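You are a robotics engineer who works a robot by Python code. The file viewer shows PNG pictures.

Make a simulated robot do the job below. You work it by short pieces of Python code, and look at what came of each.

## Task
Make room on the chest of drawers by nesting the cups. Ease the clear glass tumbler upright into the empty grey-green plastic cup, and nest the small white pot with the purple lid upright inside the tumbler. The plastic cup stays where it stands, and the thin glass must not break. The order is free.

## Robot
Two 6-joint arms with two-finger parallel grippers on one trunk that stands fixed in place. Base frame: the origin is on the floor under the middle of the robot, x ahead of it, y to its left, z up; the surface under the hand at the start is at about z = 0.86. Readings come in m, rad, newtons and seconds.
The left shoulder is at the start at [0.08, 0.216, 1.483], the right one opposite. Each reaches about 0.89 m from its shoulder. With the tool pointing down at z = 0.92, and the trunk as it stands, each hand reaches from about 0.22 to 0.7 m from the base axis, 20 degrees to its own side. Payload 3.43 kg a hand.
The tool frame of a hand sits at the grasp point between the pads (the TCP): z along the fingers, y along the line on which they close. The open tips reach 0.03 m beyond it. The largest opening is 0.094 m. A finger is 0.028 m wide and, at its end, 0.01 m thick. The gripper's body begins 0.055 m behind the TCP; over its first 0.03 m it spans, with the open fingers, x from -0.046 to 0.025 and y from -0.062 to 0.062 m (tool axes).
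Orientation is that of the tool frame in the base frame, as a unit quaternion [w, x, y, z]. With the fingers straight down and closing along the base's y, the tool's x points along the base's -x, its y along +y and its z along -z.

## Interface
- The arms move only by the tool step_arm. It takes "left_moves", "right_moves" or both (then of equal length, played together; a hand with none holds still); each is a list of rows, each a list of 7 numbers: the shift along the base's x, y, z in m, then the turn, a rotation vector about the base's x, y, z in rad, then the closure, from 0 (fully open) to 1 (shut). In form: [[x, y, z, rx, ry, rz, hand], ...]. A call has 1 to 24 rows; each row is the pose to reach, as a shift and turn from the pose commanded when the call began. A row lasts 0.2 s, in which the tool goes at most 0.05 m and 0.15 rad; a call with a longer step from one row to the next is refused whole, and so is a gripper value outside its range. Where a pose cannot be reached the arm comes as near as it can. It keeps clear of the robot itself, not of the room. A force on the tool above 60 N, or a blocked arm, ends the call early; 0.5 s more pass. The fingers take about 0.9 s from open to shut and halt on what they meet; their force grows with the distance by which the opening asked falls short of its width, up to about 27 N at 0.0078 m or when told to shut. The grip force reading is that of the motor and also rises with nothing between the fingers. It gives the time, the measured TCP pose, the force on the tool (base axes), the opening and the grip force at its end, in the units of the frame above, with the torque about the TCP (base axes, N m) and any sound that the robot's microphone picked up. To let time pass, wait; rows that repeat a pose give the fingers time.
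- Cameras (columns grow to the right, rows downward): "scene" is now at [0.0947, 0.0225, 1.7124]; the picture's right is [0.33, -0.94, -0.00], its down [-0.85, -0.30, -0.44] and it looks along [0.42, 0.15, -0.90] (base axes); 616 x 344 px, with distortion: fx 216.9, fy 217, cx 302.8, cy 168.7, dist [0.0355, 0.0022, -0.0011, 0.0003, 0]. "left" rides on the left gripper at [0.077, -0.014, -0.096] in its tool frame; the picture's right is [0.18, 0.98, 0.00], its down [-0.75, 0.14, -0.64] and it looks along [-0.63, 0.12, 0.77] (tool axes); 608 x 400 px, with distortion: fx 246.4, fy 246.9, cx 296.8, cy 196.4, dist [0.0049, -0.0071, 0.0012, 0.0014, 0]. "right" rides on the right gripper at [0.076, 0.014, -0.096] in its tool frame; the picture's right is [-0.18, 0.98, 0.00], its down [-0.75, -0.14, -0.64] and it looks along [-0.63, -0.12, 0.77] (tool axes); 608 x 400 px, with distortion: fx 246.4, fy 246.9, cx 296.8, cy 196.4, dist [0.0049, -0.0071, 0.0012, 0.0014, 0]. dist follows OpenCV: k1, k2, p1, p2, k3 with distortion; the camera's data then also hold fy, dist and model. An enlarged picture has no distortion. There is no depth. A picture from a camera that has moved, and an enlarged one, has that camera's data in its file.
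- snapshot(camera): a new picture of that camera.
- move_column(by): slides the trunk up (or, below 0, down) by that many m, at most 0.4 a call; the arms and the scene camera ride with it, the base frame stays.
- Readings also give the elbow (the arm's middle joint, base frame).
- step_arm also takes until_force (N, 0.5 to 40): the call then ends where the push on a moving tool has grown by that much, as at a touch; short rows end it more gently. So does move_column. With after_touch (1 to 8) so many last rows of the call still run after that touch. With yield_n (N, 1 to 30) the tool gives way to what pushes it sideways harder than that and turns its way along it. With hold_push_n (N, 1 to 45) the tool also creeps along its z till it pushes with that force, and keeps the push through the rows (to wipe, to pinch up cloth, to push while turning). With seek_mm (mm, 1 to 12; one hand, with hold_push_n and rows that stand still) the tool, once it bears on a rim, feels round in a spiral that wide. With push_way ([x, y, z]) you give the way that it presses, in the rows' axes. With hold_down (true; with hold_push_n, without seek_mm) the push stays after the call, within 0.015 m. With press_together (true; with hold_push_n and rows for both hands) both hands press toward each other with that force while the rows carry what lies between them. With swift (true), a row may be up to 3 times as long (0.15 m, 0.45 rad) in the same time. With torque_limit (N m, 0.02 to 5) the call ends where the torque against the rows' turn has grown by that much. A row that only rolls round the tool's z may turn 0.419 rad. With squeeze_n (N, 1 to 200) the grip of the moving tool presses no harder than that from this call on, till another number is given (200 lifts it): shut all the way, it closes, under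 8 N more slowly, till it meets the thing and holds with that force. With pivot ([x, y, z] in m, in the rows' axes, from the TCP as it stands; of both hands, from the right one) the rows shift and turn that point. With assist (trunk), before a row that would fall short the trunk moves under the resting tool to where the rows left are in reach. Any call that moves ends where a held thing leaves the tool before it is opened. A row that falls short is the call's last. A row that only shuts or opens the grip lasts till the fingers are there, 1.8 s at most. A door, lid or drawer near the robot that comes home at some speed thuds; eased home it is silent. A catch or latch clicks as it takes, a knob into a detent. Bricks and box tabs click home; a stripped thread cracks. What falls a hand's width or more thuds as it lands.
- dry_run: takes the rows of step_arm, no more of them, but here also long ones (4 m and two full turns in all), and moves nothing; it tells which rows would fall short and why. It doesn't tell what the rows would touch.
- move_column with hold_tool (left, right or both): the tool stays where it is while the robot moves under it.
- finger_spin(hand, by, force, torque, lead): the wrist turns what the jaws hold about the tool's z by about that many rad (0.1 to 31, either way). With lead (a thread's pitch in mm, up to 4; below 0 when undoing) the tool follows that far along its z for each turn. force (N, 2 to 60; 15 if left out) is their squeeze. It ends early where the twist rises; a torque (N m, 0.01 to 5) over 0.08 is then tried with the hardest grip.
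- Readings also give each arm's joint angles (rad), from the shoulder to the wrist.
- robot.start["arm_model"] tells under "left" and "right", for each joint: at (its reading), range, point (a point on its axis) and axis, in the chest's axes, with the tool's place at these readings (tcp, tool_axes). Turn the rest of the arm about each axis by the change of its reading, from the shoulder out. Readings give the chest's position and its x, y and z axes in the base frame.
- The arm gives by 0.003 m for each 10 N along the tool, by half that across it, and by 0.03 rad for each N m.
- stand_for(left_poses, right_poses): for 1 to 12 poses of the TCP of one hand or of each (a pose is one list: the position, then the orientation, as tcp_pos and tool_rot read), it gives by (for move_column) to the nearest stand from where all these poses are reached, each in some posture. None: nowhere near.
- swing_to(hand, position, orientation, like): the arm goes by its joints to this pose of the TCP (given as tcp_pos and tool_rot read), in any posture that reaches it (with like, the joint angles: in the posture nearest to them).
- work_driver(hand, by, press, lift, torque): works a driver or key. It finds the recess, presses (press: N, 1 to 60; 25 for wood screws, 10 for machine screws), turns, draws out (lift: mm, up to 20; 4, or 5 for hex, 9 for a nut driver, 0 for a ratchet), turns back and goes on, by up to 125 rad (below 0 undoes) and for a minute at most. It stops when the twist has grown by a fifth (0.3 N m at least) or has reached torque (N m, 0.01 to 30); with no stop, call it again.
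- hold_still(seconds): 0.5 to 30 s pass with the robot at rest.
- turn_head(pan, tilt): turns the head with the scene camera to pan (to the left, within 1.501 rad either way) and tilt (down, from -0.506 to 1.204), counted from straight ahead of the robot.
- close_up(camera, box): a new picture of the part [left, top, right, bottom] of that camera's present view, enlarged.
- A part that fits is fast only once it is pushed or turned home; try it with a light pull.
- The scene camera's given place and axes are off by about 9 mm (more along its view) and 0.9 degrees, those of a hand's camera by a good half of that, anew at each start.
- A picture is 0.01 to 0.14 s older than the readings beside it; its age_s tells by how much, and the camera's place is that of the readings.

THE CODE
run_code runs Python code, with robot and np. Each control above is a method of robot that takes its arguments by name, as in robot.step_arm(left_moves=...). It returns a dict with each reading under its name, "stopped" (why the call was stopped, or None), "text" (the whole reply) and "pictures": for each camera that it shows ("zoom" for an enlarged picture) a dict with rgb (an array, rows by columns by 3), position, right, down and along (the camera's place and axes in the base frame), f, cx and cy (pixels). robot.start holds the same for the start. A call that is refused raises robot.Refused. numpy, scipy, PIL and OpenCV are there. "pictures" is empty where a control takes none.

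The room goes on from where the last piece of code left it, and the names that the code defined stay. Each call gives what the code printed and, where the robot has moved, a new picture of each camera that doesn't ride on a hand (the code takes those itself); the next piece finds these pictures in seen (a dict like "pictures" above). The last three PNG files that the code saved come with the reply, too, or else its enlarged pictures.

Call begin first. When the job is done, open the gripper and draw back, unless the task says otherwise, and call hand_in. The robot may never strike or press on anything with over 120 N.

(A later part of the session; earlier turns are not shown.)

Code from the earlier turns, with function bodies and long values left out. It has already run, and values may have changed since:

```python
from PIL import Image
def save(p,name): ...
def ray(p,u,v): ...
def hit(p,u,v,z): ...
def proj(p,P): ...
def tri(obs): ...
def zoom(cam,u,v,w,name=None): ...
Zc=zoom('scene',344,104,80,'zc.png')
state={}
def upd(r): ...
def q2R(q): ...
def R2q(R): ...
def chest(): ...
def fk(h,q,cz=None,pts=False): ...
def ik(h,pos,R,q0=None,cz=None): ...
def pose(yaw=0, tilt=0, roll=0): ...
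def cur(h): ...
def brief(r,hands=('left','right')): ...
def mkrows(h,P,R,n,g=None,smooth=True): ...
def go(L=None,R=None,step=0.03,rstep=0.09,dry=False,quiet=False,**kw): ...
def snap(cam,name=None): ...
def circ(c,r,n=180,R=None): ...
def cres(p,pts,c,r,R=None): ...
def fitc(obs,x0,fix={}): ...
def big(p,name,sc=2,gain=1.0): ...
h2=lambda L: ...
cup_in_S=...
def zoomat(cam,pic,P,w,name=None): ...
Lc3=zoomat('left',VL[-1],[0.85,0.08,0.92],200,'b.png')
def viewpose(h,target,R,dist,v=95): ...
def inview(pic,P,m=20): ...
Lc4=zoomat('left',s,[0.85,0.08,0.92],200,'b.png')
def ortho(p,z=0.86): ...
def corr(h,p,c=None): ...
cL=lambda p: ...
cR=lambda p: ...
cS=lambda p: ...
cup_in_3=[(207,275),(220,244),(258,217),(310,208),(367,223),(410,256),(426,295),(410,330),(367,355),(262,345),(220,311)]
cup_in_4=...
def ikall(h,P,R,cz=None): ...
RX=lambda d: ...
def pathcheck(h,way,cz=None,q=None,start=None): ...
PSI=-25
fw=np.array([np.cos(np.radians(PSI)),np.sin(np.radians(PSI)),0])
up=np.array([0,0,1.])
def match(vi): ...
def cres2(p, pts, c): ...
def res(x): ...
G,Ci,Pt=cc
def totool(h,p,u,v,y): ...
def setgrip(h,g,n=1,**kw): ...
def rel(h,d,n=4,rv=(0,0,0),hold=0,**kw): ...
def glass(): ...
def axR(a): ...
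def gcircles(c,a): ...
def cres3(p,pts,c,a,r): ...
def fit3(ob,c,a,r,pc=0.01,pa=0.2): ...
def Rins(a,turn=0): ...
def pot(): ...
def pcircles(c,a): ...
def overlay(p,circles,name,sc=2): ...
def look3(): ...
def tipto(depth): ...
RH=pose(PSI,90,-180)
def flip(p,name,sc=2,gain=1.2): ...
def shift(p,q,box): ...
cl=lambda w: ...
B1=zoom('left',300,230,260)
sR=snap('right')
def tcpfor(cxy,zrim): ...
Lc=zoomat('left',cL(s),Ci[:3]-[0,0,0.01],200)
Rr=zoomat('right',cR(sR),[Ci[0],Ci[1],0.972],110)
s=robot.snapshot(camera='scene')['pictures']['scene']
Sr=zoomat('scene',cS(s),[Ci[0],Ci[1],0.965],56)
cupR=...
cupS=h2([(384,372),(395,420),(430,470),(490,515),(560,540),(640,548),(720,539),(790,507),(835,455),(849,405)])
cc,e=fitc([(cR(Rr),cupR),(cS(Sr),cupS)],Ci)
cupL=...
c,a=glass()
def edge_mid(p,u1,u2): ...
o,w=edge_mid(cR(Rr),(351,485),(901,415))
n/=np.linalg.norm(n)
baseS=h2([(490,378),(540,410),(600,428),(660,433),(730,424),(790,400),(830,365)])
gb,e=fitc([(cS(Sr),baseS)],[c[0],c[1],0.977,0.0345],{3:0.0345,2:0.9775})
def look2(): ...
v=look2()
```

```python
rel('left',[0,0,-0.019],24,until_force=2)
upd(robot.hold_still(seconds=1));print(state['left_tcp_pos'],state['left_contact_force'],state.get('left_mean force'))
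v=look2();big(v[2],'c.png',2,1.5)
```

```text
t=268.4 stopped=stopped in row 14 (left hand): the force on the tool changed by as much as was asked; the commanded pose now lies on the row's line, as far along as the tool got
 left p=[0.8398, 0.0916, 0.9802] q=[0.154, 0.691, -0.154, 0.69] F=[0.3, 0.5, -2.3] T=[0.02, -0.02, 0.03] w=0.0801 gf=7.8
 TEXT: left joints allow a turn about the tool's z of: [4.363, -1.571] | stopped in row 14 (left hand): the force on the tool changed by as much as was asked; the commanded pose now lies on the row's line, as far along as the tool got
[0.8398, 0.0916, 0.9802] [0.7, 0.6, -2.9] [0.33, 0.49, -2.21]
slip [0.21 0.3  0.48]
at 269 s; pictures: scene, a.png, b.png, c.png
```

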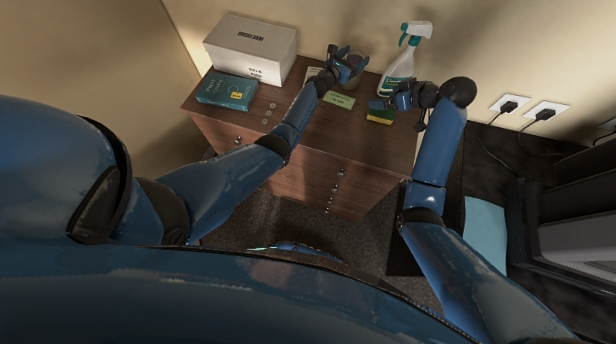

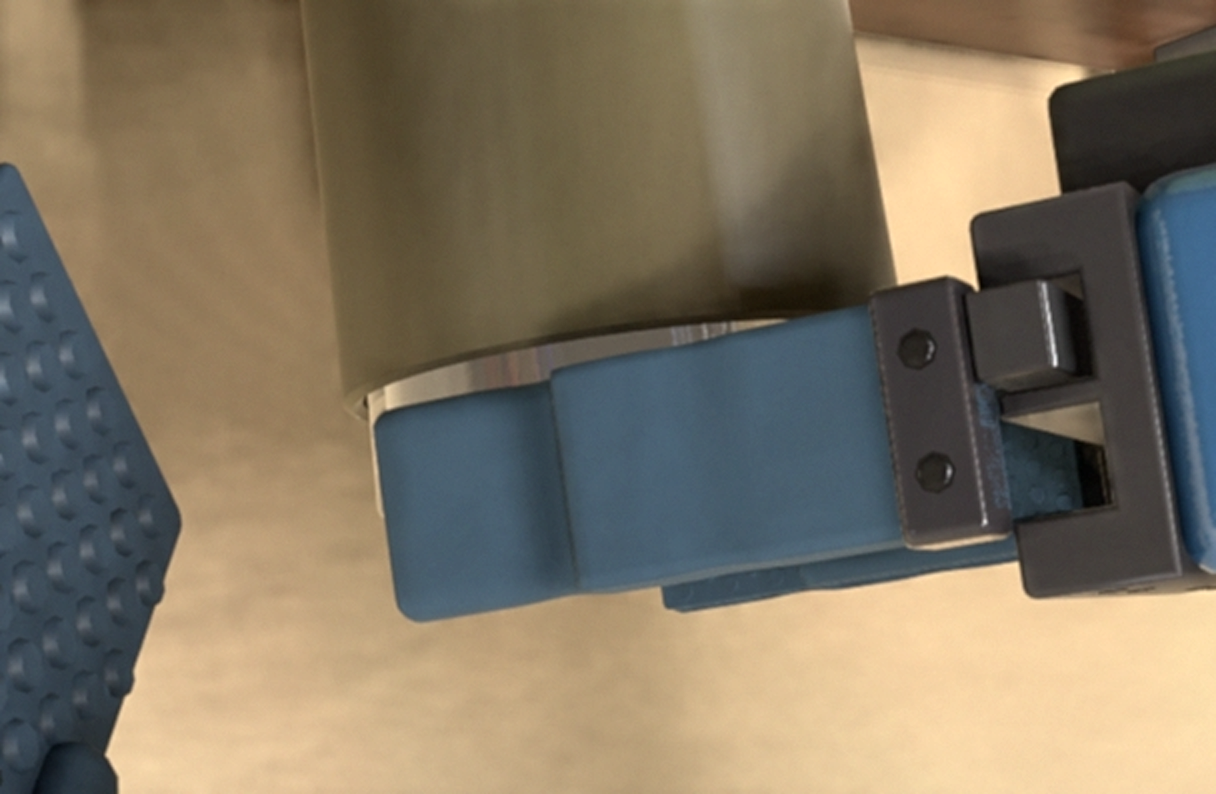

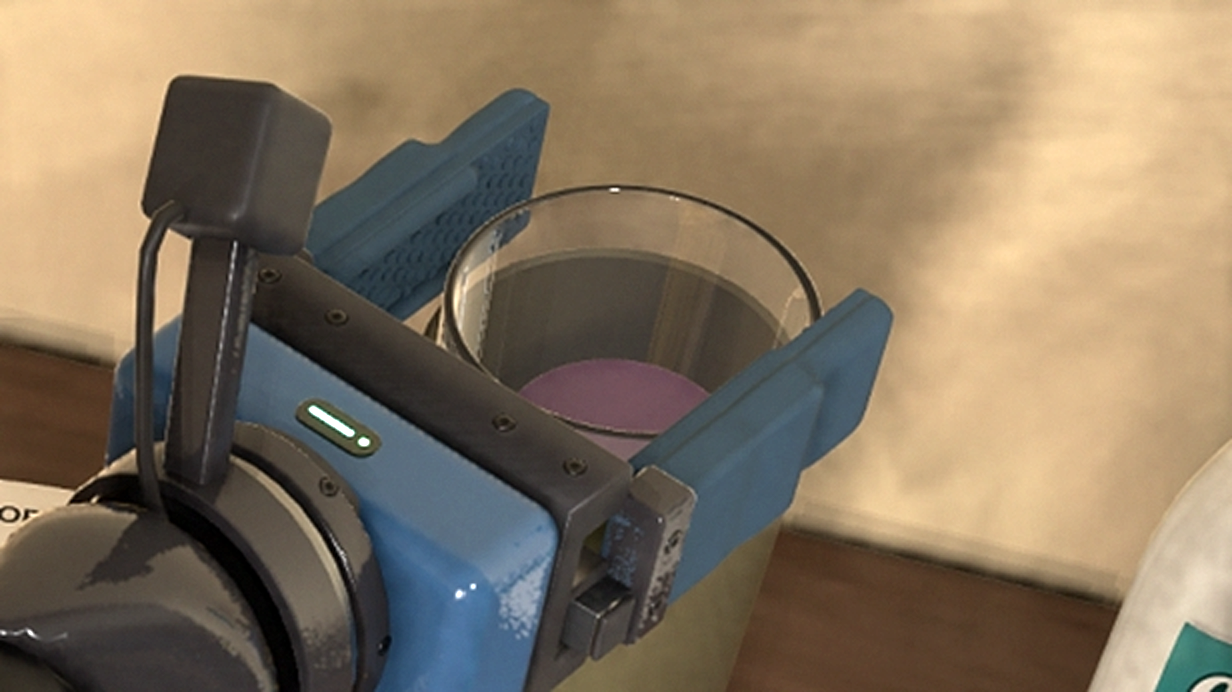

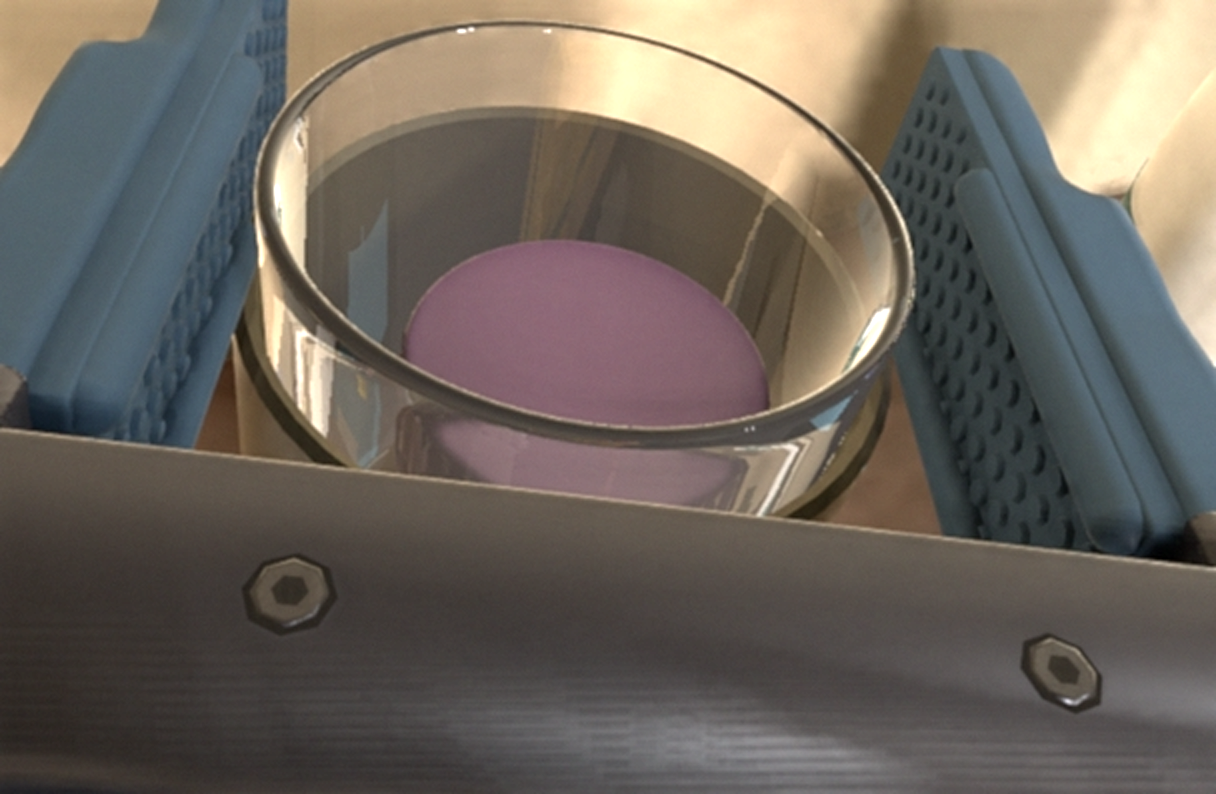

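```python
for i in range(5):
    r=upd(robot.step_arm(left_moves=[[0,0,-0.0005,0,0,0,1.0],[0,0,-0.001,0,0,0,1.0]]))
    r=upd(robot.hold_still(seconds=1.5));F=r['left_mean force']
    q=zoom('left',300,230,260)
    print(r['left_tcp_pos'],F,shift(B1,q,(220,130,400,230)))
    if F[2]>0.3:break
v=look2();big(v[2],'c.png',2,1.5)
```

```text
[0.84, 0.0915, 0.98] [0.38, 0.4, 0.93] [0.17 0.34 0.48]
slip [0.17 0.33 0.48]
at 272 s; pictures: scene, a.png, b.png, c.png
```

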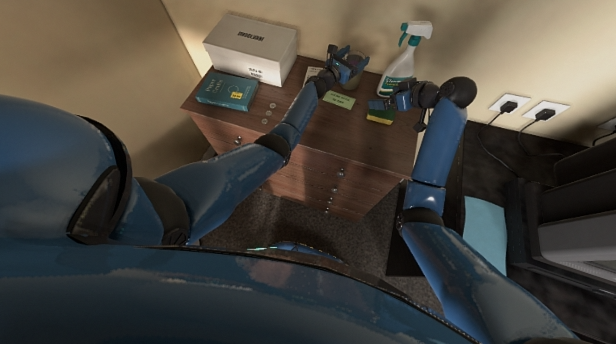

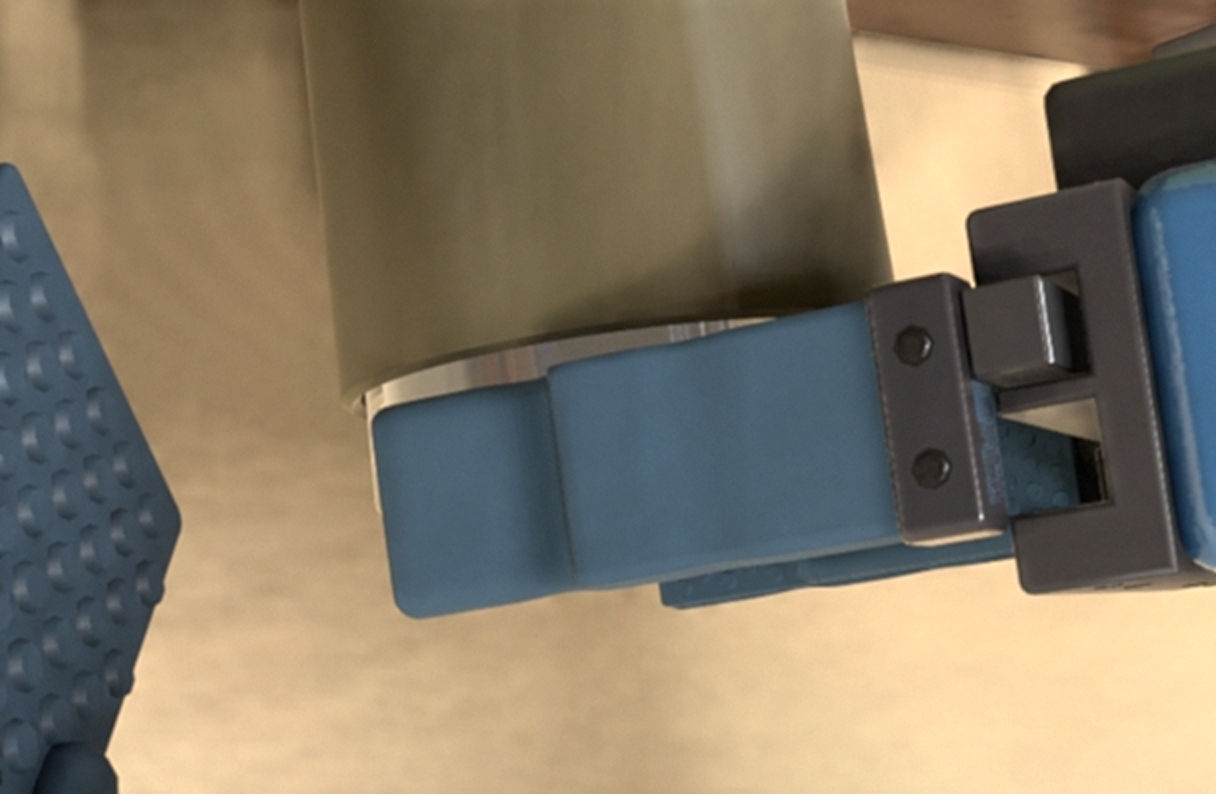

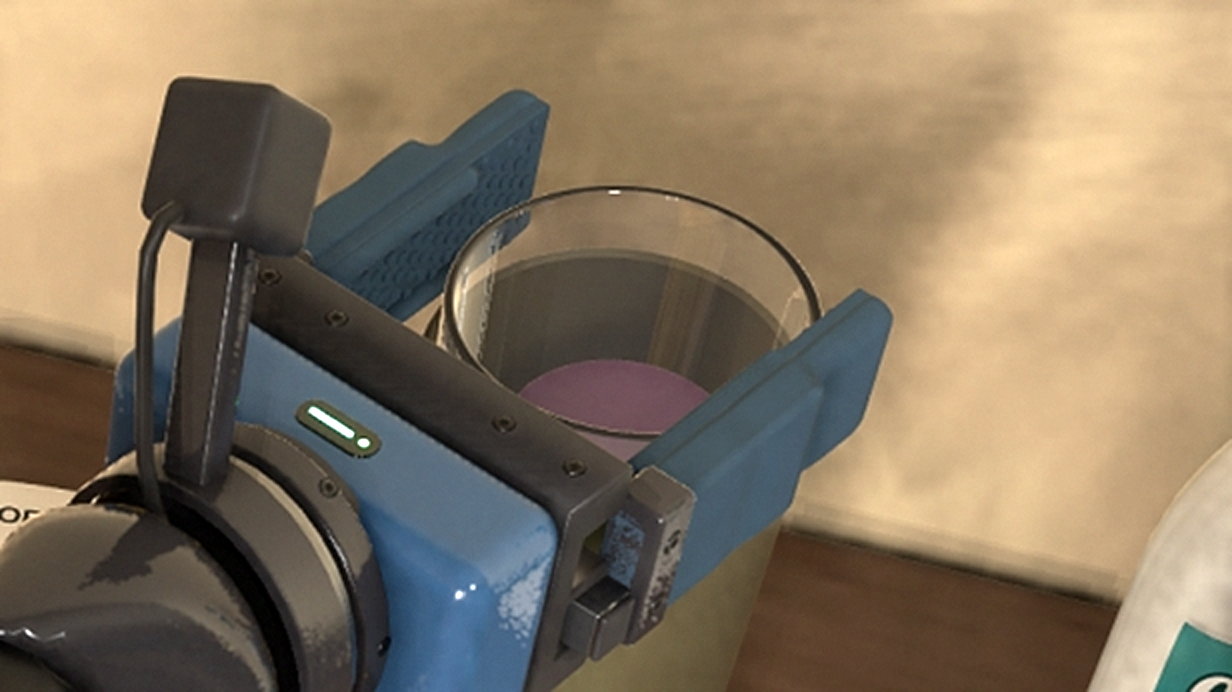

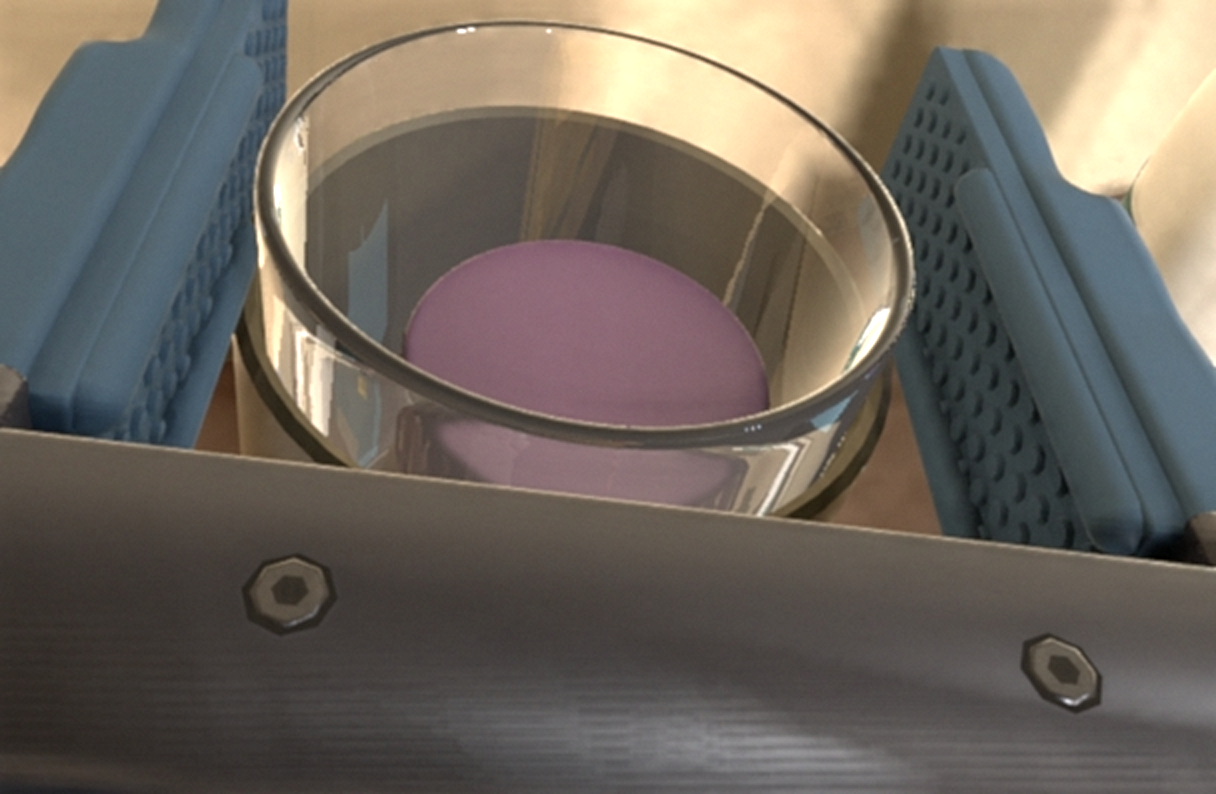

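```python
print(state['left_torque'])
Ra=zoomat('right',cR(sR),[Ci[0],Ci[1],0.92],200)
rel('left',[0,0,0.004],5)
r=upd(robot.hold_still(seconds=2));print(r['left_tcp_pos'],r['left_mean force'])
Rb=zoomat('right',cR(sR),[Ci[0],Ci[1],0.92],200)
q=zoom('left',300,230,260)
Image.fromarray(np.clip(np.vstack([np.hstack([Ra['rgb'][::-1,::-1],Rb['rgb'][::-1,::-1]]),np.hstack([v[2]['rgb'],q['rgb']])])*1.5,0,255).astype(np.uint8)).save('a.png')
```

```text
[-0.02, -0.01, 0.03]
t=272.7 stopped=None
 left p=[0.8411, 0.092, 0.9835] q=[0.154, 0.691, -0.155, 0.689] F=[-0.2, -0.1, -3.2] T=[0.02, 0.06, 0.0] w=0.0801 gf=7.9
 TEXT: left joints allow a turn about the tool's z of: [4.363, -1.571]
[0.8411, 0.092, 0.9831] [0.17, 0.06, -4.03]
at 275 s; pictures: scene, a.png
```

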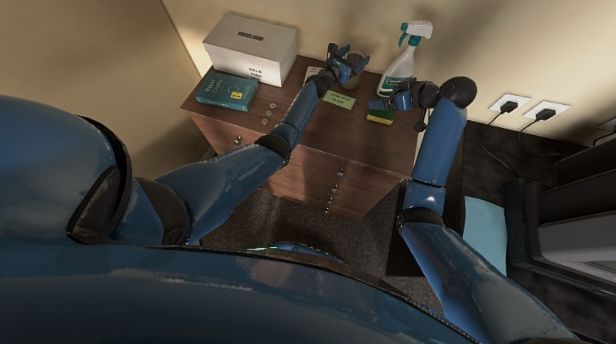

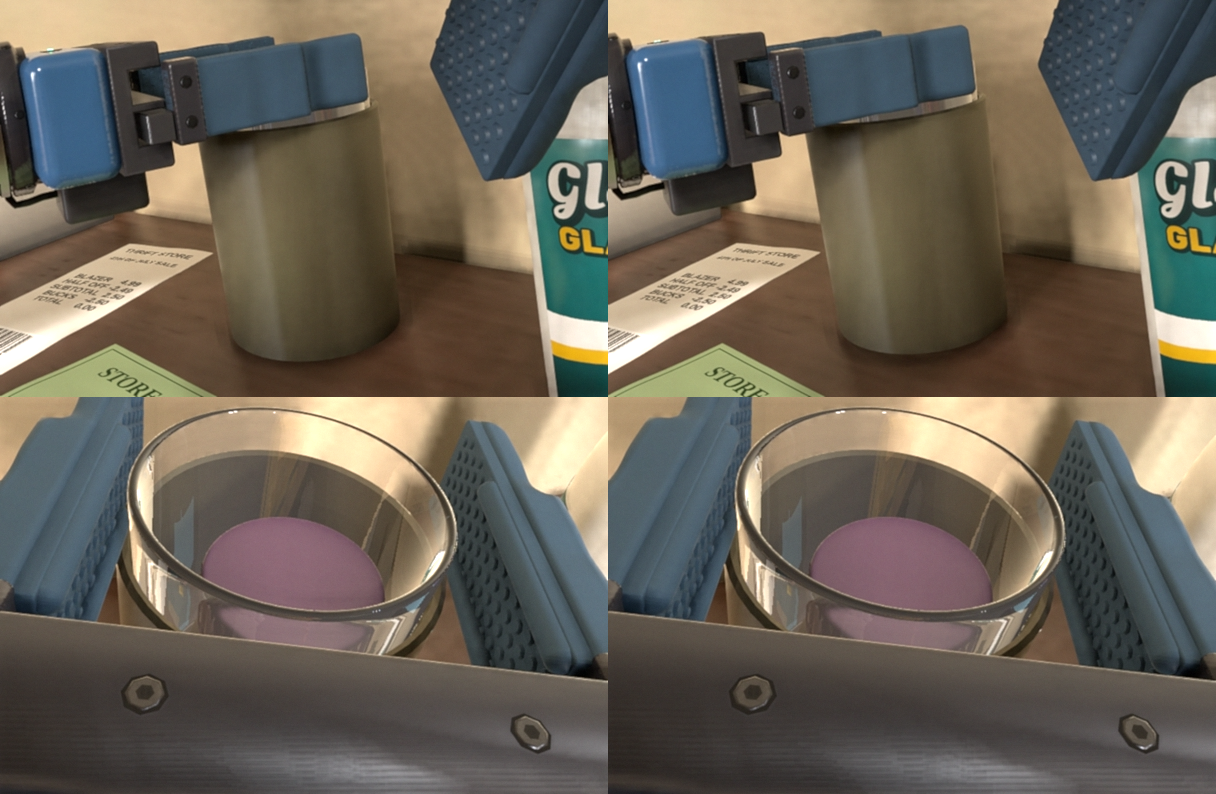

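```python
rel('left',[0,0,-0.0025],5)
for i in range(6):
    r=upd(robot.hold_still(seconds=1.2));F=r['left_mean force'];print(r['left_tcp_pos'],F)
    if F[2]>-1.2:break
    upd(robot.step_arm(left_moves=[[0,0,-0.0003,0,0,0,1.0],[0,0,-0.0006,0,0,0,1.0]]))
Rb=zoomat('right',cR(sR),[Ci[0],Ci[1],0.92],200)
Image.fromarray(np.clip(np.hstack([Ra['rgb'][::-1,::-1],Rb['rgb'][::-1,::-1]])*1.5,0,255).astype(np.uint8)).save('a.png')
```

```text
t=275.8 stopped=None
 left p=[0.8392, 0.0914, 0.9803] q=[0.155, 0.692, -0.155, 0.688] F=[-0.4, 0.4, -4.1] T=[0.03, 0.02, 0.05] w=0.0801 gf=7.5
 TEXT: left joints allow a turn about the tool's z of: [4.363, -1.571]
[0.8403, 0.0914, 0.9807] [0.03, -0.02, -3.9]
[0.8402, 0.0913, 0.9807] [0.41, 0.16, -2.17]
[0.8399, 0.0911, 0.9806] [0.93, 0.53, 0.78]
at 281 s; pictures: scene, a.png
```

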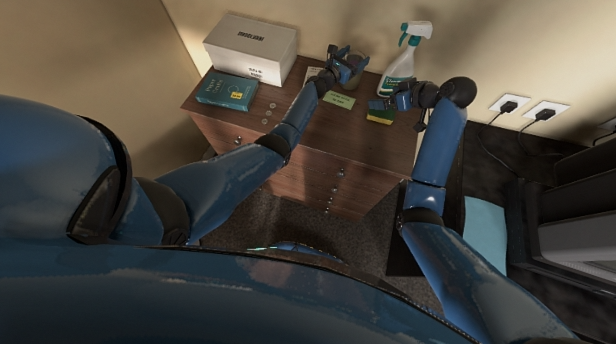

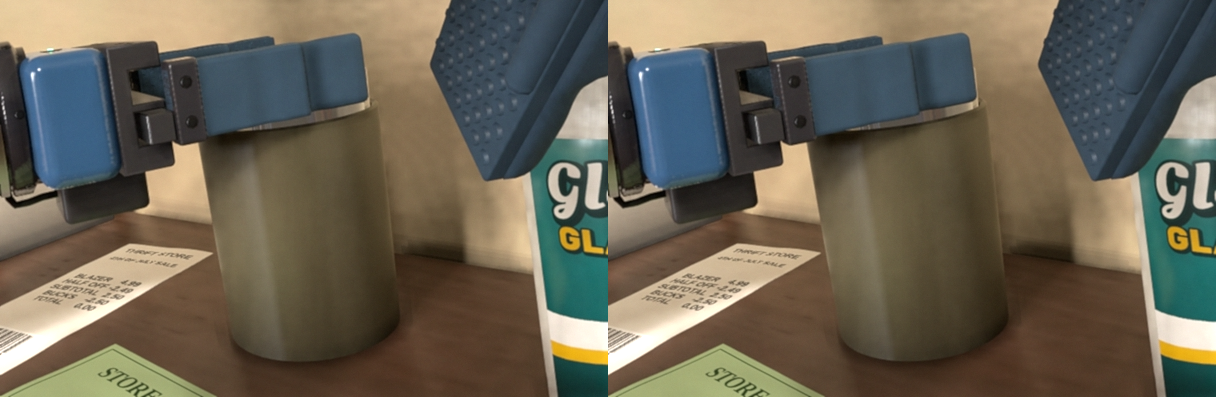

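```python
setgrip('left',0.08,n=1)
setgrip('left',0.0,n=1)
rel('left',[0,0,0.035],7)
upd(robot.hold_still(seconds=1))
Rb=zoomat('right',cR(sR),[Ci[0],Ci[1],0.93],200);flip(Rb,'a.png',2,1.5)
q=zoom('left',300,200,260);big(q,'b.png',2,1.4)
```

```text
t=282.2 stopped=None
 left p=[0.8412, 0.0902, 0.9811] q=[0.155, 0.691, -0.155, 0.689] F=[0.2, -0.5, 0.3] T=[-0.05, -0.02, -0.01] w=0.0867 gf=0.0
 TEXT: left joints allow a turn about the tool's z of: [4.363, -1.571]
t=282.6 stopped=None
 left p=[0.8409, 0.0909, 0.9809] q=[0.154, 0.69, -0.154, 0.69] F=[0.3, 0.2, 0.1] T=[-0.01, 0.03, 0.02] w=0.0939 gf=0.1
 TEXT: left joints allow a turn about the tool's z of: [4.363, -1.571]
t=284.4 stopped=None
 left p=[0.8414, 0.0903, 1.0155] q=[0.155, 0.69, -0.155, 0.689] F=[-0.4, 0.4, -0.9] T=[0.01, 0.01, 0.01] w=0.0939 gf=0.1
 TEXT: left joints allow a turn about the tool's z of: [4.712, -1.222]
at 285 s; pictures: scene, a.png, b.png
```

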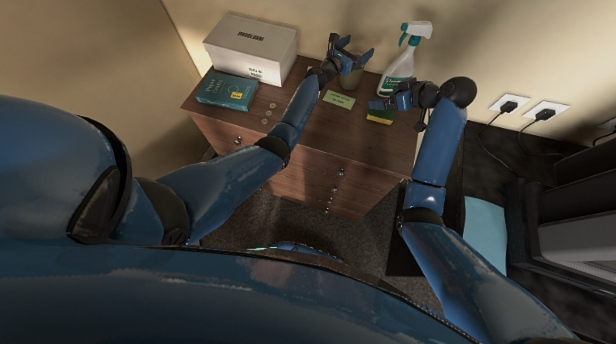

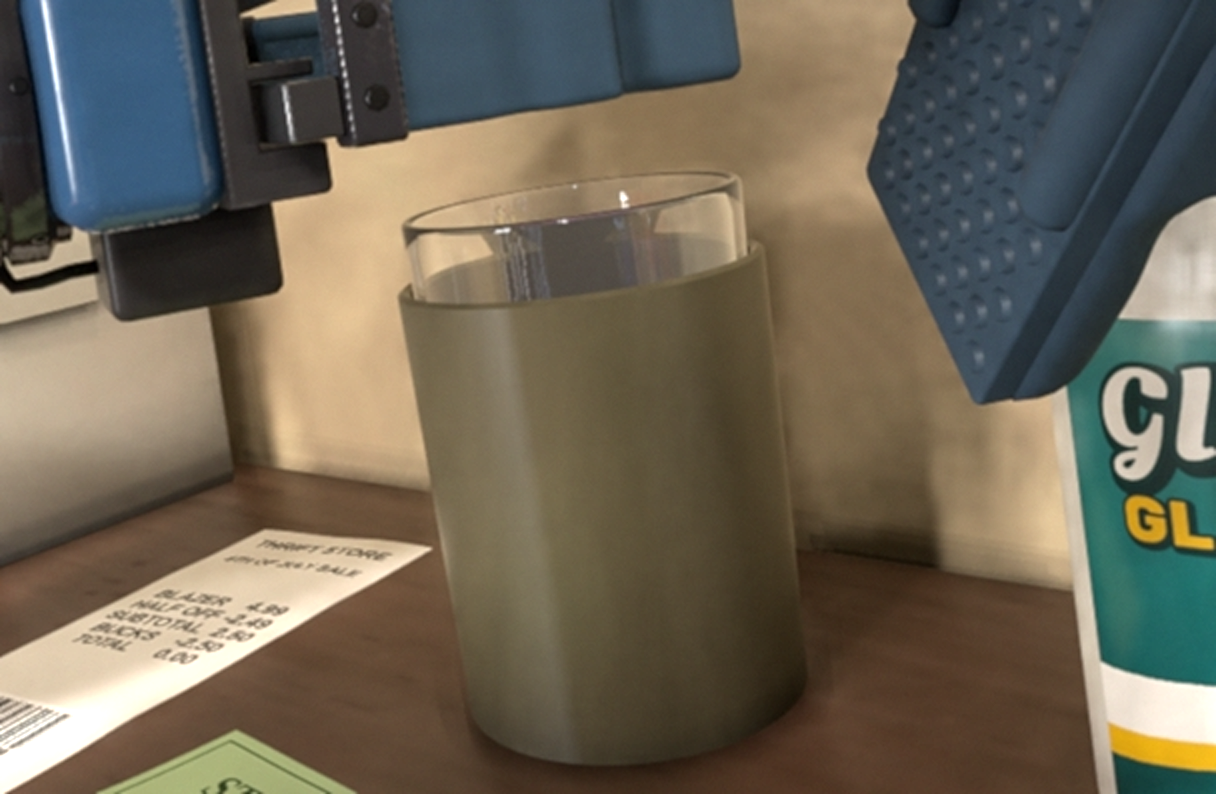

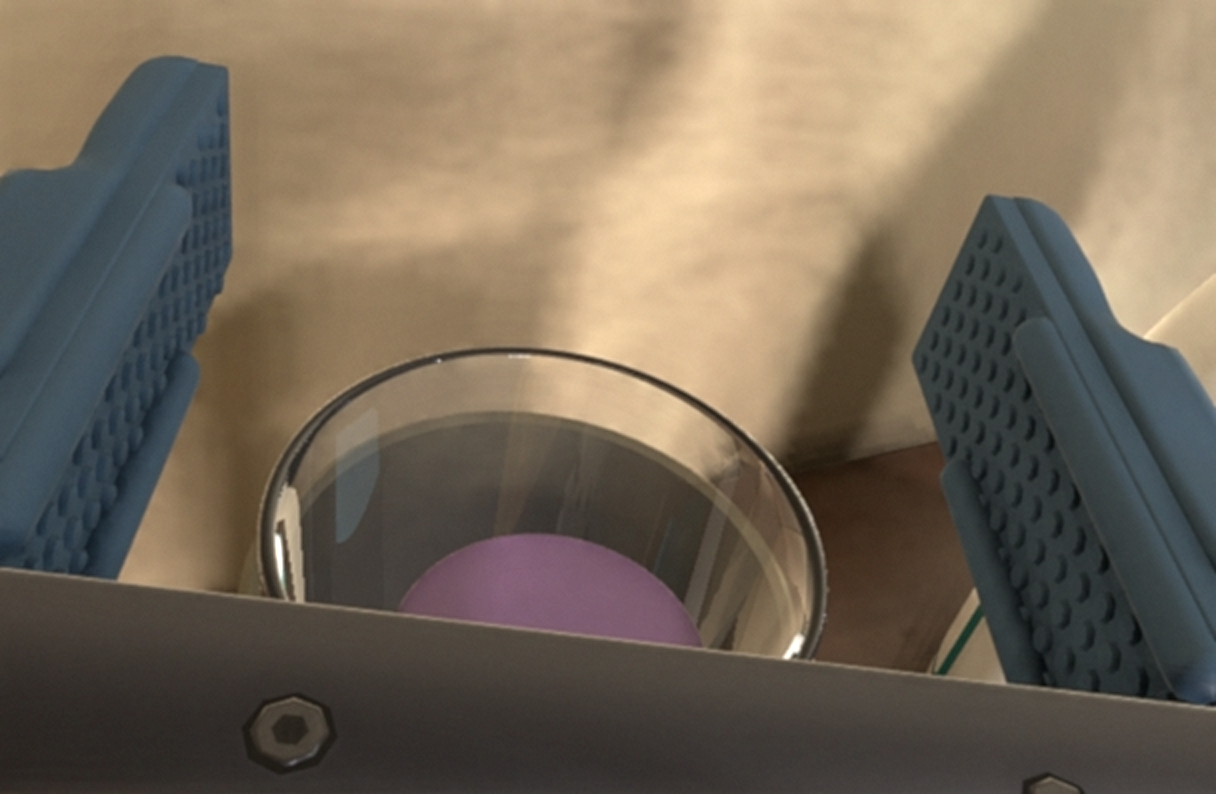

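```python
go(L=(np.array([0.8414,0.0903,1.07])-0.07*fw,RH),step=0.012,quiet=True)
s=snap('left');F1=zoomat('left',cL(s),[0.851,0.086,0.95],200);big(F1,'a.png',2,1.5)
go(L=([0.55,0.27,1.09],pose(PSI,80,-180)),R=([0.53,-0.17,1.06],pose(45,50,0)),dry=True)
go(L=([0.55,0.27,1.09],pose(PSI,80,-180)),R=([0.53,-0.17,1.06],pose(45,50,0)),step=0.02)
r=upd(robot.hold_still(seconds=5));brief(r)
s=robot.snapshot(camera='scene')['pictures']['scene']
F2=zoomat('scene',cS(s),[0.851,0.086,0.93],80);overlay(cS(F2),[[0.8509,0.0864,0.961,0.0431]],'b.png')
F3=zoom('scene',310,80,280);big(F3,'c.png',2,1.3)
```

```text
every row is in reach
t=290.9 stopped=None
 left p=[0.5492, 0.2732, 1.0895] q=[0.139, 0.748, -0.168, 0.626] F=[-0.2, 0.7, -0.2] T=[0.0, -0.02, -0.01] w=0.0939 gf=0.0
 right p=[0.5287, -0.1704, 1.0598] q=[0.39, -0.347, 0.838, 0.163] F=[0.0, 0.2, -0.8] T=[0.01, -0.02, 0.01] w=0.0935 gf=0.0
 TEXT: left joints allow a turn about the tool's z of: [5.411, -0.524] | right joints allow a turn about the tool's z of: [3.491, -2.443]
t=295.9 stopped=None
 left p=[0.5492, 0.2733, 1.0896] q=[0.139, 0.748, -0.168, 0.626] F=[-0.6, 0.4, -0.1] T=[-0.01, 0.02, -0.02] w=0.0939 gf=0.0
 right p=[0.5288, -0.1701, 1.0596] q=[0.389, -0.348, 0.837, 0.164] F=[-0.1, 0.0, 0.7] T=[0.05, -0.02, -0.04] w=0.0935 gf=0.0
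at 296 s; pictures: scene, a.png, b.png, c.png
```

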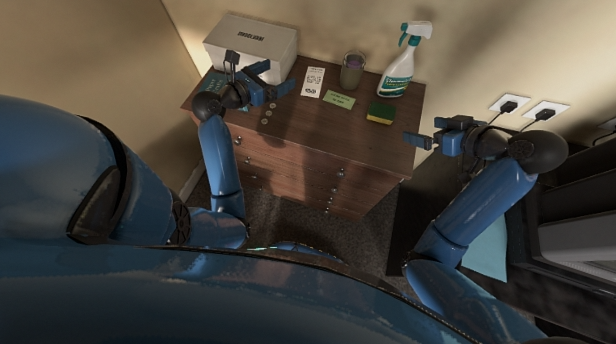

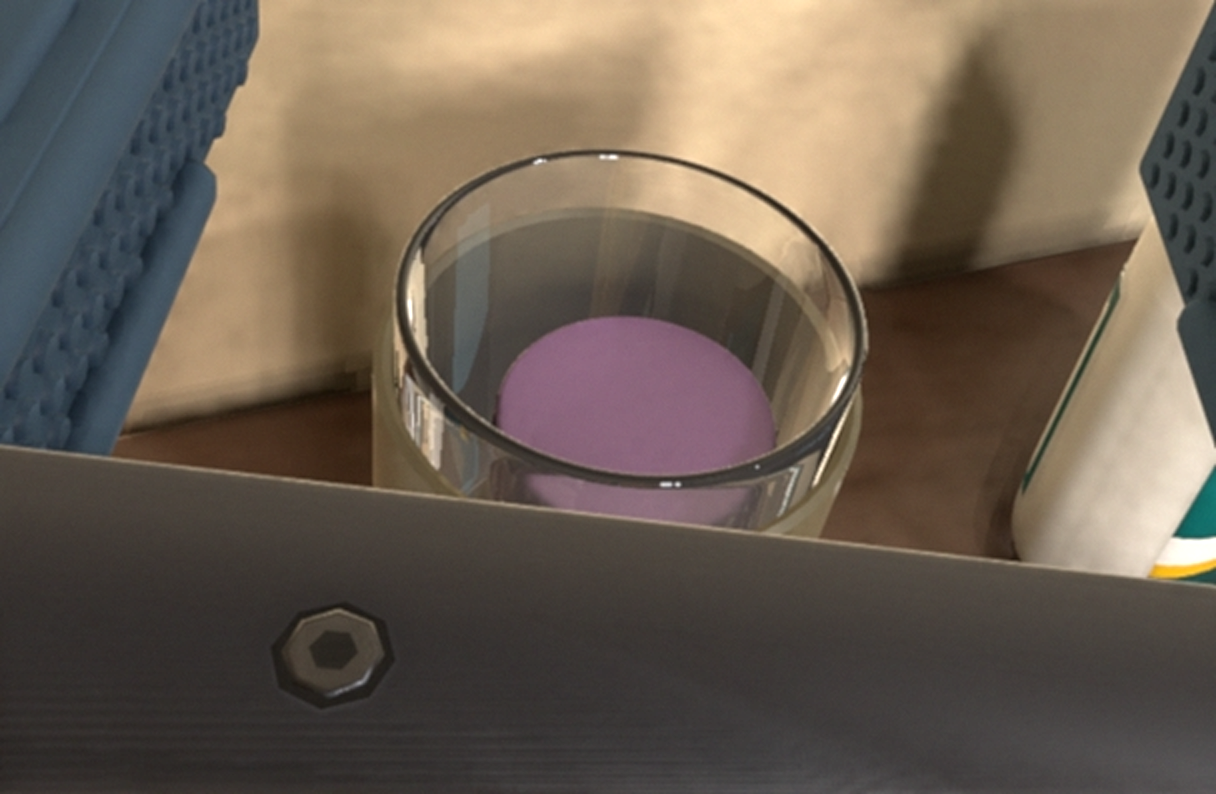

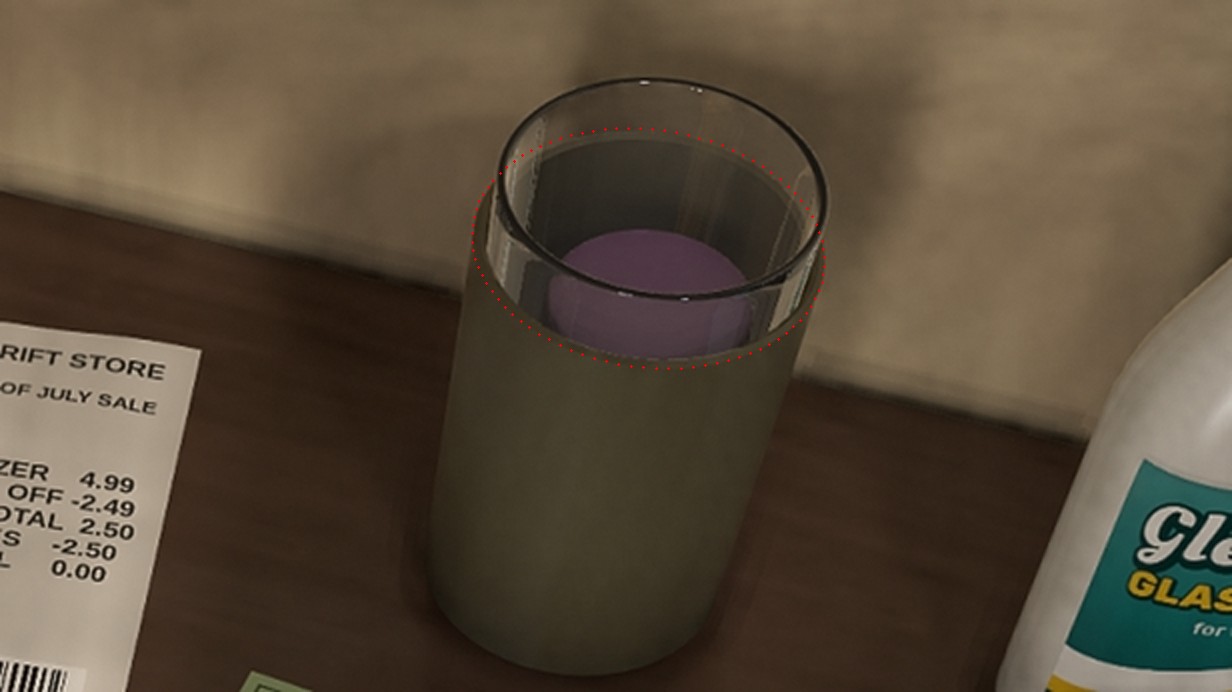

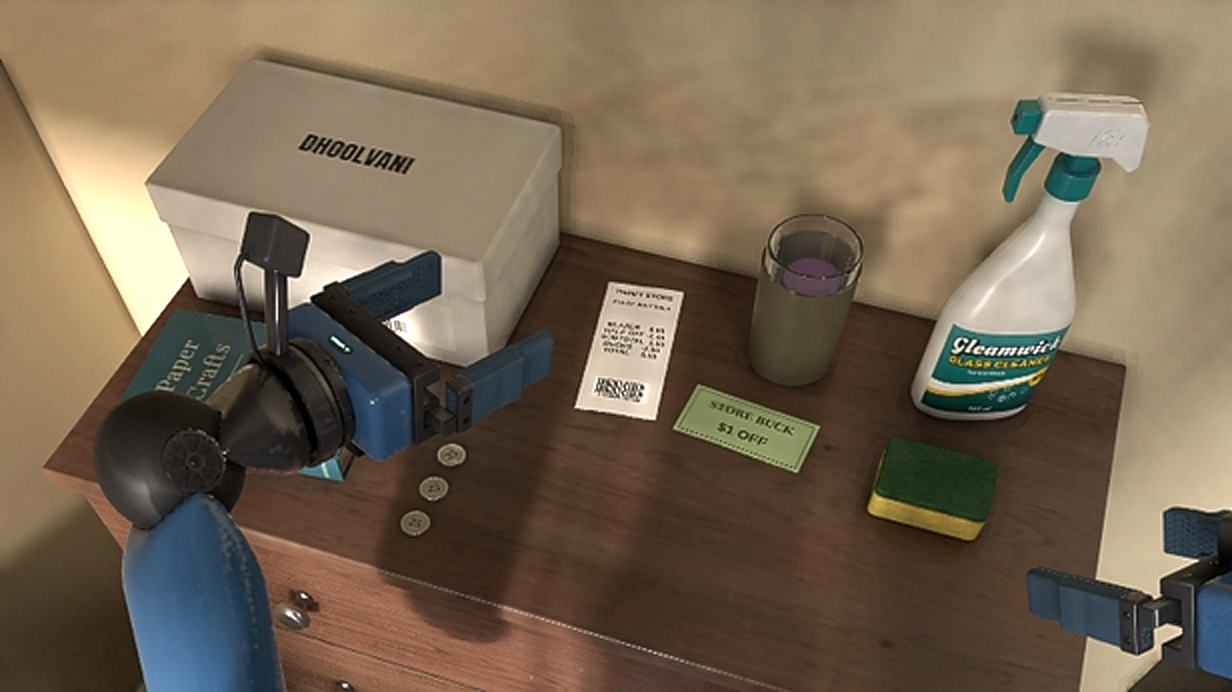

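Request:
hand_in()

```text
Handed in.
```

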